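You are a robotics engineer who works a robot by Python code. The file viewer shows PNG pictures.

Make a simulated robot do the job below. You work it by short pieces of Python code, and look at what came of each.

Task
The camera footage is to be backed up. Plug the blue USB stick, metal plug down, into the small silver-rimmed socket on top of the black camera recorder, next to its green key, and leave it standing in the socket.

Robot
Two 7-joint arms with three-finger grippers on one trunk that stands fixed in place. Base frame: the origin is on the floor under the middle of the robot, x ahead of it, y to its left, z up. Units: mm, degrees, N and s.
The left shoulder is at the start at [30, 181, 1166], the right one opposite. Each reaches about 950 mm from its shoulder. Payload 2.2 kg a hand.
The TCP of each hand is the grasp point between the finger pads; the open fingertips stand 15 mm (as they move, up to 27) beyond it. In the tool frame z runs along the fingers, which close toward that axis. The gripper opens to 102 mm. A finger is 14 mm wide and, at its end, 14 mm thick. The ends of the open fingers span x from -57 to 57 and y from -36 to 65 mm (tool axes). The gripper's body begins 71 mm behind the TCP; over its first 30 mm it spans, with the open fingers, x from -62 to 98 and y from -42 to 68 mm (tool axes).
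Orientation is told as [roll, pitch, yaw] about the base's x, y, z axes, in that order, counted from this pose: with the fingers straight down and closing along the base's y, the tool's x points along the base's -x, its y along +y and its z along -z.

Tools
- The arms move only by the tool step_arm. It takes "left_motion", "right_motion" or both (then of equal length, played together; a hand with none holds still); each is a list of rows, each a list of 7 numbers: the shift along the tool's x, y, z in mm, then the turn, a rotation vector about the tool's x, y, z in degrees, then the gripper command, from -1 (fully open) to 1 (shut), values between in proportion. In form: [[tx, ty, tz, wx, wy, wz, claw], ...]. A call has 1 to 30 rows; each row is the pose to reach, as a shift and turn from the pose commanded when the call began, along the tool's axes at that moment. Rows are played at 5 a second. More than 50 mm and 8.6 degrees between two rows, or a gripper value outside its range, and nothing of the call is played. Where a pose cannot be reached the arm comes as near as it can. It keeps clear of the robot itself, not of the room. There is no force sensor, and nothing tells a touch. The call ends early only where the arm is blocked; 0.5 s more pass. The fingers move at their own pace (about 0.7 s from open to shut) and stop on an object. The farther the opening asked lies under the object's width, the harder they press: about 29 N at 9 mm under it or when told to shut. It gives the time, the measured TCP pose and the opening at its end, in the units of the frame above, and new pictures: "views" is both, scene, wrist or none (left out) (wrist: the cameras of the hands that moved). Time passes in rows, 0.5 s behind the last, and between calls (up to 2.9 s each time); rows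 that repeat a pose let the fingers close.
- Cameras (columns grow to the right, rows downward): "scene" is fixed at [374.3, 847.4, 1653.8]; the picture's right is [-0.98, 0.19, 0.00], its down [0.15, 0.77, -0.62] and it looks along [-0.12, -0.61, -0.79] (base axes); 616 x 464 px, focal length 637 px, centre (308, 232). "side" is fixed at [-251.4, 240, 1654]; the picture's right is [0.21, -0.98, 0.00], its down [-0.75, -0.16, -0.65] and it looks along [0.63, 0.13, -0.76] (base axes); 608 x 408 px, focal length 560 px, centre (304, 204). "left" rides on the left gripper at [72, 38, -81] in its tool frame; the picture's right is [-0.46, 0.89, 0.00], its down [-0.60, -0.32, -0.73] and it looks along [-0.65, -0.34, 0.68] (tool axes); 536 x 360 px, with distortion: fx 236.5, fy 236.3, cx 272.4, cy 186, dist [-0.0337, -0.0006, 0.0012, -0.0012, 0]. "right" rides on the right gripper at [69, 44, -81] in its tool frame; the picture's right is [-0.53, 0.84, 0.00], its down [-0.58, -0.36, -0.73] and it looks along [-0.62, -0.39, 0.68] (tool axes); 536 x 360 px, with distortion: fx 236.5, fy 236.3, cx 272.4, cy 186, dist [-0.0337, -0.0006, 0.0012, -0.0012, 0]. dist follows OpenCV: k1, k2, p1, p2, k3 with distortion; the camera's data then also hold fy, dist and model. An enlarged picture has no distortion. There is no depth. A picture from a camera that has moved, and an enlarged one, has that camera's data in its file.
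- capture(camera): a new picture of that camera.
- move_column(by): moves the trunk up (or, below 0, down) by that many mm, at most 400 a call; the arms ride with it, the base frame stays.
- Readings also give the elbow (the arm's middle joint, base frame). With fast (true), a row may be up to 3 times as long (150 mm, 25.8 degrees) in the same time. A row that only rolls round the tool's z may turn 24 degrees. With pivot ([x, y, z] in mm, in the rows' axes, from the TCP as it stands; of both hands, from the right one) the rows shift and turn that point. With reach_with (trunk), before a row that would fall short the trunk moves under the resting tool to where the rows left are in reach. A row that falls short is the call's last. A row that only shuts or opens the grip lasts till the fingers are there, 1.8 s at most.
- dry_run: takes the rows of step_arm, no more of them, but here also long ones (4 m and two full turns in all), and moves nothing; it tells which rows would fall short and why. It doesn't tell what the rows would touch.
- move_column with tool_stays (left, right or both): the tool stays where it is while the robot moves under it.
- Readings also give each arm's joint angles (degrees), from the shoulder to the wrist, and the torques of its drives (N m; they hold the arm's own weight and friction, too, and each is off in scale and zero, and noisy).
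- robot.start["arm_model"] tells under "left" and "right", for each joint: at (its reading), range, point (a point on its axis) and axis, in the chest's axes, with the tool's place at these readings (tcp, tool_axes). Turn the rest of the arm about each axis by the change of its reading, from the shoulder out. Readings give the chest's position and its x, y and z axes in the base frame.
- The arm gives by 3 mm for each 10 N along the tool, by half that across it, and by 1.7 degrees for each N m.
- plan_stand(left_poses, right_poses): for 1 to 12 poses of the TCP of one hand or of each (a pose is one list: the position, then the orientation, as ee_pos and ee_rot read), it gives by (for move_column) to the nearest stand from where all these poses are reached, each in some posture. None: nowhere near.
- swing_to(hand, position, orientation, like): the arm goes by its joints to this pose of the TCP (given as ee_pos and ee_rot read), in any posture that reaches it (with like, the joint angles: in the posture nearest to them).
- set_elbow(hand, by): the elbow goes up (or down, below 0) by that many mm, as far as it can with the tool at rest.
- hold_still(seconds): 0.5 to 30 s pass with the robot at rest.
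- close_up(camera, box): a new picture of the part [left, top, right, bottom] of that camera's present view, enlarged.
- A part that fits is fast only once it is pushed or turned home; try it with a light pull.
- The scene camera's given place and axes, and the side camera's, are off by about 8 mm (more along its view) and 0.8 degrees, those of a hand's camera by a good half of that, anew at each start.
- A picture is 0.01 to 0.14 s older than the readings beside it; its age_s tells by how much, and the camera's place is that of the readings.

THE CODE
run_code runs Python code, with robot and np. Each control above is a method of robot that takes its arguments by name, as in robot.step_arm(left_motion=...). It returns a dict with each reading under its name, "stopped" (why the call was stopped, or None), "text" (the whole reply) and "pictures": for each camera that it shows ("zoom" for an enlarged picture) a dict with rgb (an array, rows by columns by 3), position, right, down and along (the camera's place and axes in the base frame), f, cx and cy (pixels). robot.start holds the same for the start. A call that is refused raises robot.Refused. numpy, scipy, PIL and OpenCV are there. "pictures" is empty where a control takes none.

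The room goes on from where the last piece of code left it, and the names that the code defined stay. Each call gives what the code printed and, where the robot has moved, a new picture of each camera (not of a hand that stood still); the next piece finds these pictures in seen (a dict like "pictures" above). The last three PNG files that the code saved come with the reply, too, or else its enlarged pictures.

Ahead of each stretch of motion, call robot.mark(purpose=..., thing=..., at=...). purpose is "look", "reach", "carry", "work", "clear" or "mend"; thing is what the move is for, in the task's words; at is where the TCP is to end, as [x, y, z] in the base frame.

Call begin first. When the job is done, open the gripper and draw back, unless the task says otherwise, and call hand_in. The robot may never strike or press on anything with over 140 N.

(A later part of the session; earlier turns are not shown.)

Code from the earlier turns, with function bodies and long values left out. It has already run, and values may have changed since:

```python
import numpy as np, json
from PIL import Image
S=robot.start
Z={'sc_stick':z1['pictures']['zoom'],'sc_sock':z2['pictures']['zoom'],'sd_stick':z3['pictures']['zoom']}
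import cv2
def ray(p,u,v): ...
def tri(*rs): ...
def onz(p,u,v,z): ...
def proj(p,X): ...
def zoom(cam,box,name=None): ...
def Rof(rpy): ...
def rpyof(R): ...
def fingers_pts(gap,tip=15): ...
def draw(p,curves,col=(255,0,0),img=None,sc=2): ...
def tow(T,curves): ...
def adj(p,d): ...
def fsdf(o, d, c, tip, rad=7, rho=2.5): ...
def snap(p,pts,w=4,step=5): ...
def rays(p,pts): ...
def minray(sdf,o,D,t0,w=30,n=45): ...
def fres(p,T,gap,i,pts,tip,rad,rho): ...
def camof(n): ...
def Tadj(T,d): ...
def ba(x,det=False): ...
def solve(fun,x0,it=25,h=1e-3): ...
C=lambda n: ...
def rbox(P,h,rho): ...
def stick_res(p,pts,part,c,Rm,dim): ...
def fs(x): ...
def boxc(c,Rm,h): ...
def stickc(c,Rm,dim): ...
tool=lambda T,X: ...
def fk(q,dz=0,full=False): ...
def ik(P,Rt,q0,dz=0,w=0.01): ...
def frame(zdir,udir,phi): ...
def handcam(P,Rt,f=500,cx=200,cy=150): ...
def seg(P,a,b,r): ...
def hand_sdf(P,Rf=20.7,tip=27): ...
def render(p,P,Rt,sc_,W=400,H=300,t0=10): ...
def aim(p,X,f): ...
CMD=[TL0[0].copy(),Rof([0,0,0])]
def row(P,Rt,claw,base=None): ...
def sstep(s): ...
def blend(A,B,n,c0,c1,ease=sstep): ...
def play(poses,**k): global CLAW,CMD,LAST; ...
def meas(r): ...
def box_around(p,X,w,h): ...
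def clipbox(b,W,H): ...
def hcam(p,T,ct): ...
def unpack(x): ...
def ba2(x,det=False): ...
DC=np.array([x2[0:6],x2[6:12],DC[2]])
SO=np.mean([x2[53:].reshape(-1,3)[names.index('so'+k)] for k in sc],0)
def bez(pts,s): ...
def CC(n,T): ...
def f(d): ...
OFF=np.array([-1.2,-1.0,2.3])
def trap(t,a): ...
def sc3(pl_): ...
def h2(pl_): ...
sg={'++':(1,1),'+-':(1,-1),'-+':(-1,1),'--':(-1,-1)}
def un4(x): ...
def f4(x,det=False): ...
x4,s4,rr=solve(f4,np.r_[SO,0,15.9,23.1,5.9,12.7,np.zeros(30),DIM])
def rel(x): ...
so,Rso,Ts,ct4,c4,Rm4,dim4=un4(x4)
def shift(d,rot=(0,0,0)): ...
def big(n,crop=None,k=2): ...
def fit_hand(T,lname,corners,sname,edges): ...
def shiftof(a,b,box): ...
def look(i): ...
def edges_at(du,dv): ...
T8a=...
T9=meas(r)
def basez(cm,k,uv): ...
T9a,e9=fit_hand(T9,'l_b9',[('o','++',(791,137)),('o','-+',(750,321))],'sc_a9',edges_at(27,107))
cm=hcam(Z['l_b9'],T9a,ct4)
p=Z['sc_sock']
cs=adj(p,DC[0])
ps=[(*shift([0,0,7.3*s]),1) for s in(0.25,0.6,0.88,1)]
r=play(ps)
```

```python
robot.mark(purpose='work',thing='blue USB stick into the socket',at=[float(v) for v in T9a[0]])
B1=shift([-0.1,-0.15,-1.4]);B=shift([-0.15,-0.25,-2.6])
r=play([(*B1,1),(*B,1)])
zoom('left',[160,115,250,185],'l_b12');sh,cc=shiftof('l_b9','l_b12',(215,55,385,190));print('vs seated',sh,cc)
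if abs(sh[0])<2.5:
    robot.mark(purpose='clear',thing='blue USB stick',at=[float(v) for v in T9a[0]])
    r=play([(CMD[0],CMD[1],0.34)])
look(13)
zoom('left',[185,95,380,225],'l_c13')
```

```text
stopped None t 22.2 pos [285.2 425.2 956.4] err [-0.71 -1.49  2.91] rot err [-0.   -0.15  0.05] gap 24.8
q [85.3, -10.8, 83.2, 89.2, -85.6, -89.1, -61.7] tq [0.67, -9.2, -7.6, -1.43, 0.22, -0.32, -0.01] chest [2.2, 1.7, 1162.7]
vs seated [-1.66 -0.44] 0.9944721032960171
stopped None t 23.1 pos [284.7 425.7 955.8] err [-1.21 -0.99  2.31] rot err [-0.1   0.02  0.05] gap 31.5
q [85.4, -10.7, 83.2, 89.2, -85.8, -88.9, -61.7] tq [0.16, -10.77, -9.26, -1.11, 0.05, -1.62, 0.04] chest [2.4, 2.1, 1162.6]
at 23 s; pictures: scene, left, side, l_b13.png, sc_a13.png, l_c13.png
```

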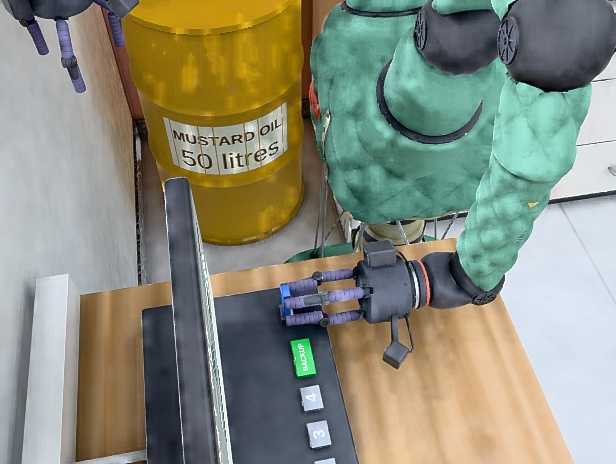

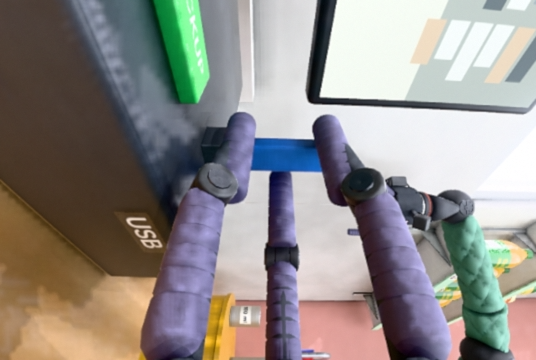

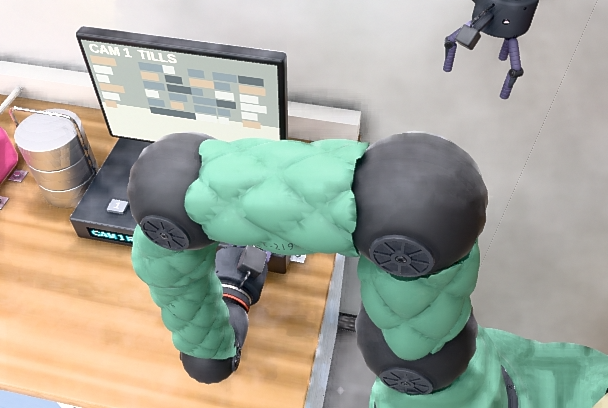

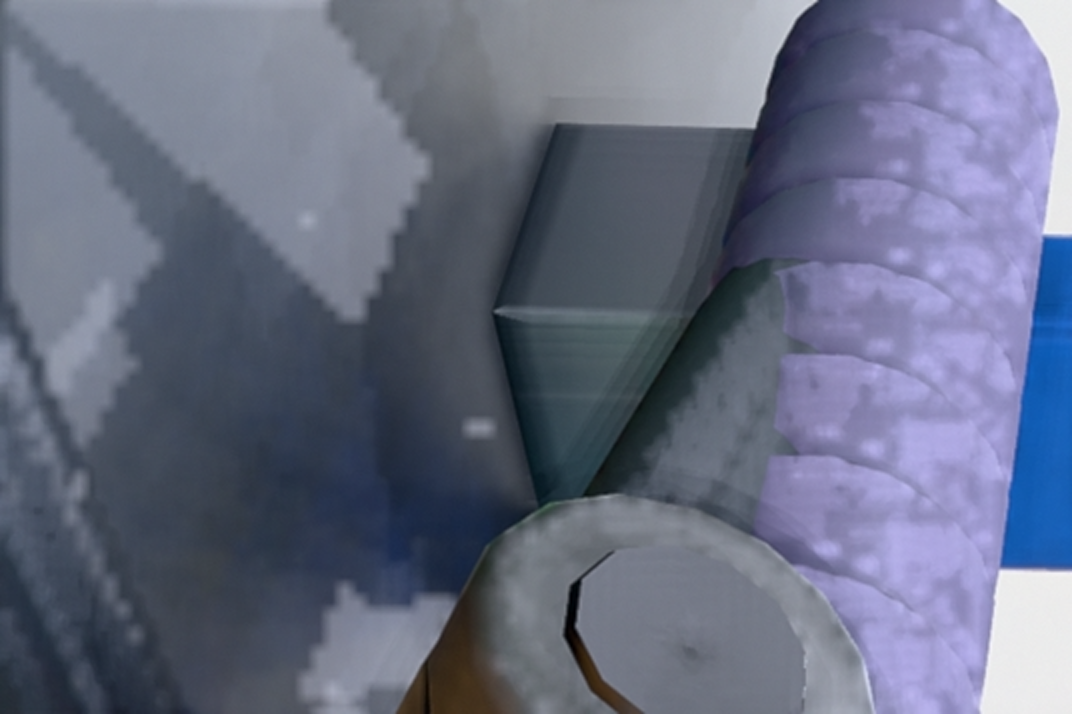

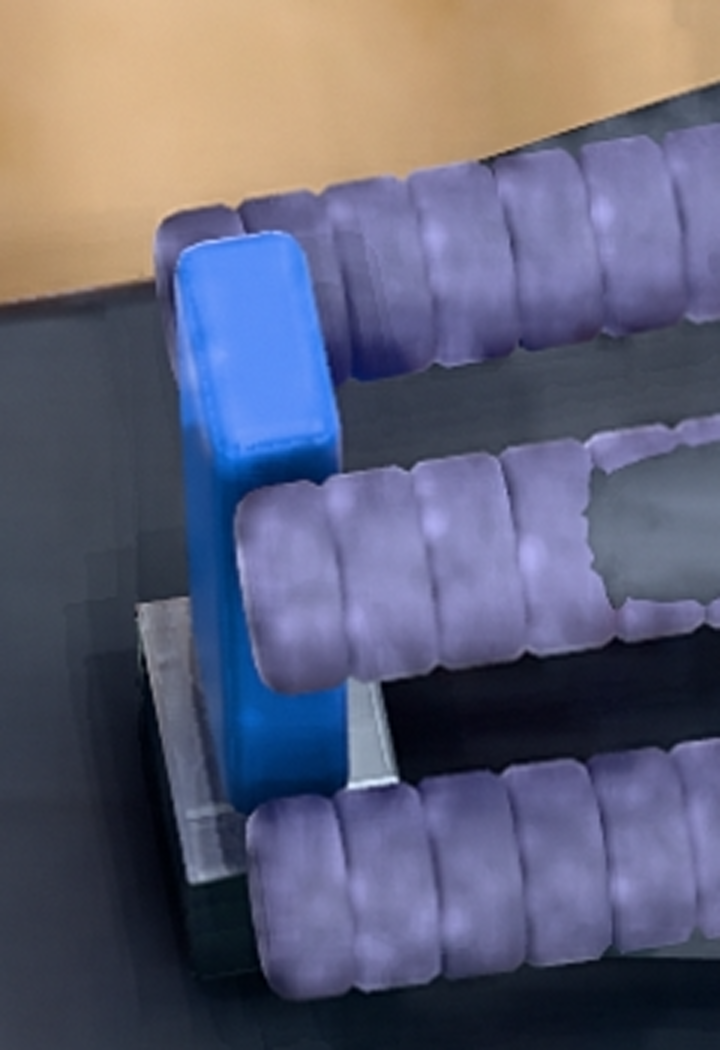

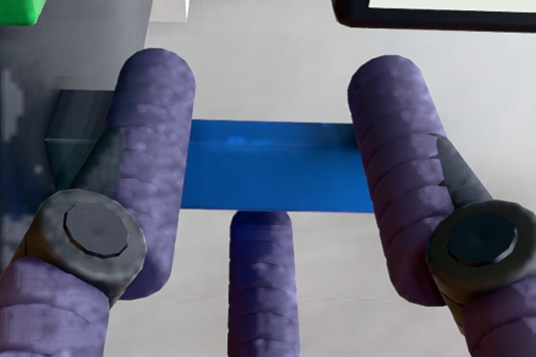

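```python
endp=CMD[0]+[-100,0,70];n=10;ps=[]
for i in range(1,n+1):
    s=sstep(i/n);P=bez([CMD[0],CMD[0]+[-45,0,8],CMD[0]+[-80,0,30],endp],s)
    ps.append((P,CMD[1],0.34 if i<=4 else 0.34-1.34*(i-4)/6))
for p in ps: print(p[0]-CMD[0],round(p[2],2))
txt=robot.dry_run(left_motion=[row(*p) for p in ps])['text'];print(txt)
if txt.strip()=='every row is in reach':
    robot.mark(purpose='clear',thing='blue USB stick',at=[float(v) for v in endp+OFF])
    r=play(ps);T14=meas(r)
    zoom('scene',clipbox(box_around(adj(S['pictures']['scene'],DC[0]),SO+[0,0,20],100,75),616,464),'sc_end')
    zoom('left',clipbox(box_around(hcam(S['pictures']['left'],T14,ct4),SO+[0,0,20],130,87),536,360),'l_end')
```

```text
[-3.76 -0.    0.71] 0.34
[-13.71   0.     2.95] 0.34
[-27.71   0.     7.18] 0.34
[-43.58   0.    13.83] 0.34
[-59.38   0.    23.  ] 0.12
[-73.52   0.    34.28] -0.11
[-84.99   0.    46.56] -0.33
[-93.28   0.    58.1 ] -0.55
[-98.28   0.    66.68] -0.78
[-100.    0.   70.] -1.0
every row is in reach
stopped None t 25.5 pos [ 185.2  425.4 1024.9] err [-0.71 -1.29  1.41] rot err [ 0.    0.28 -0.2 ] gap 99.9
q [105.1, -23.1, 78.9, 98.6, -103.9, -96.7, -55.2] tq [1.45, -8.8, -10.17, -2.06, 0.13, -1.71, 0.09] chest [3.2, 1.4, 1166.5]
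at 26 s; pictures: scene, left, side, sc_end.png, l_end.png
```

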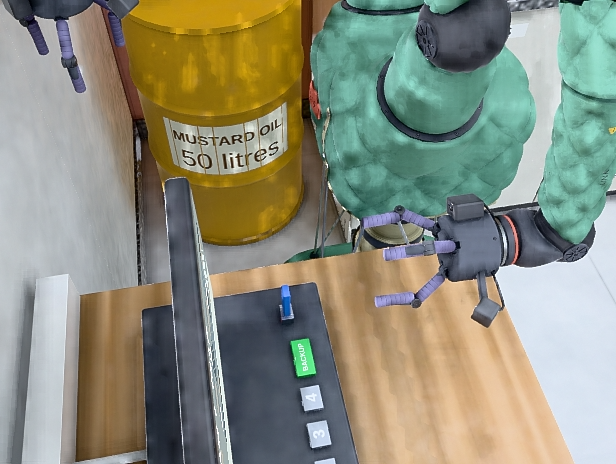

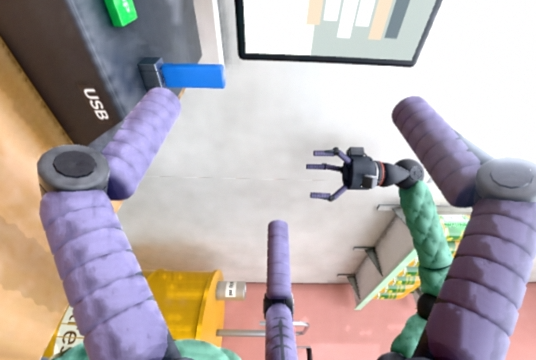

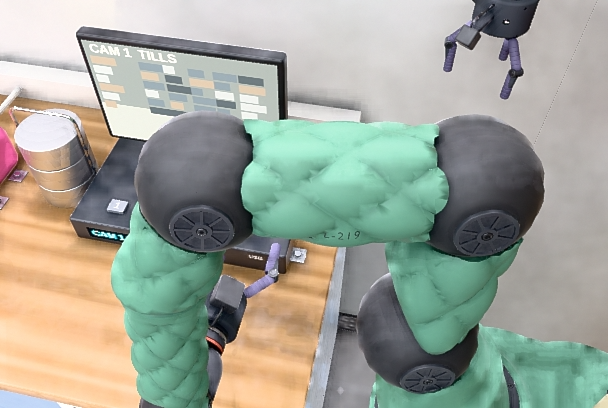

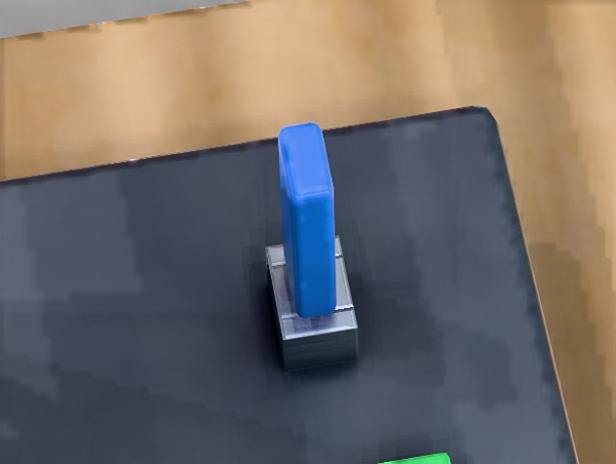

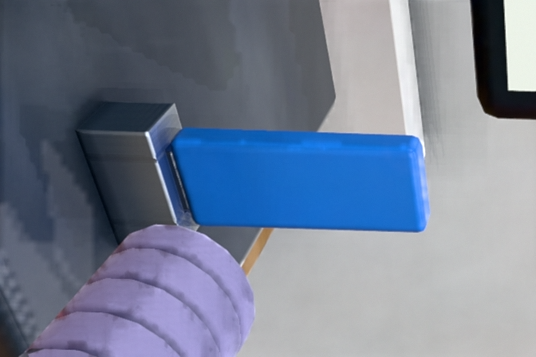

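Request:
hand_in()

```text
Handed in.
```

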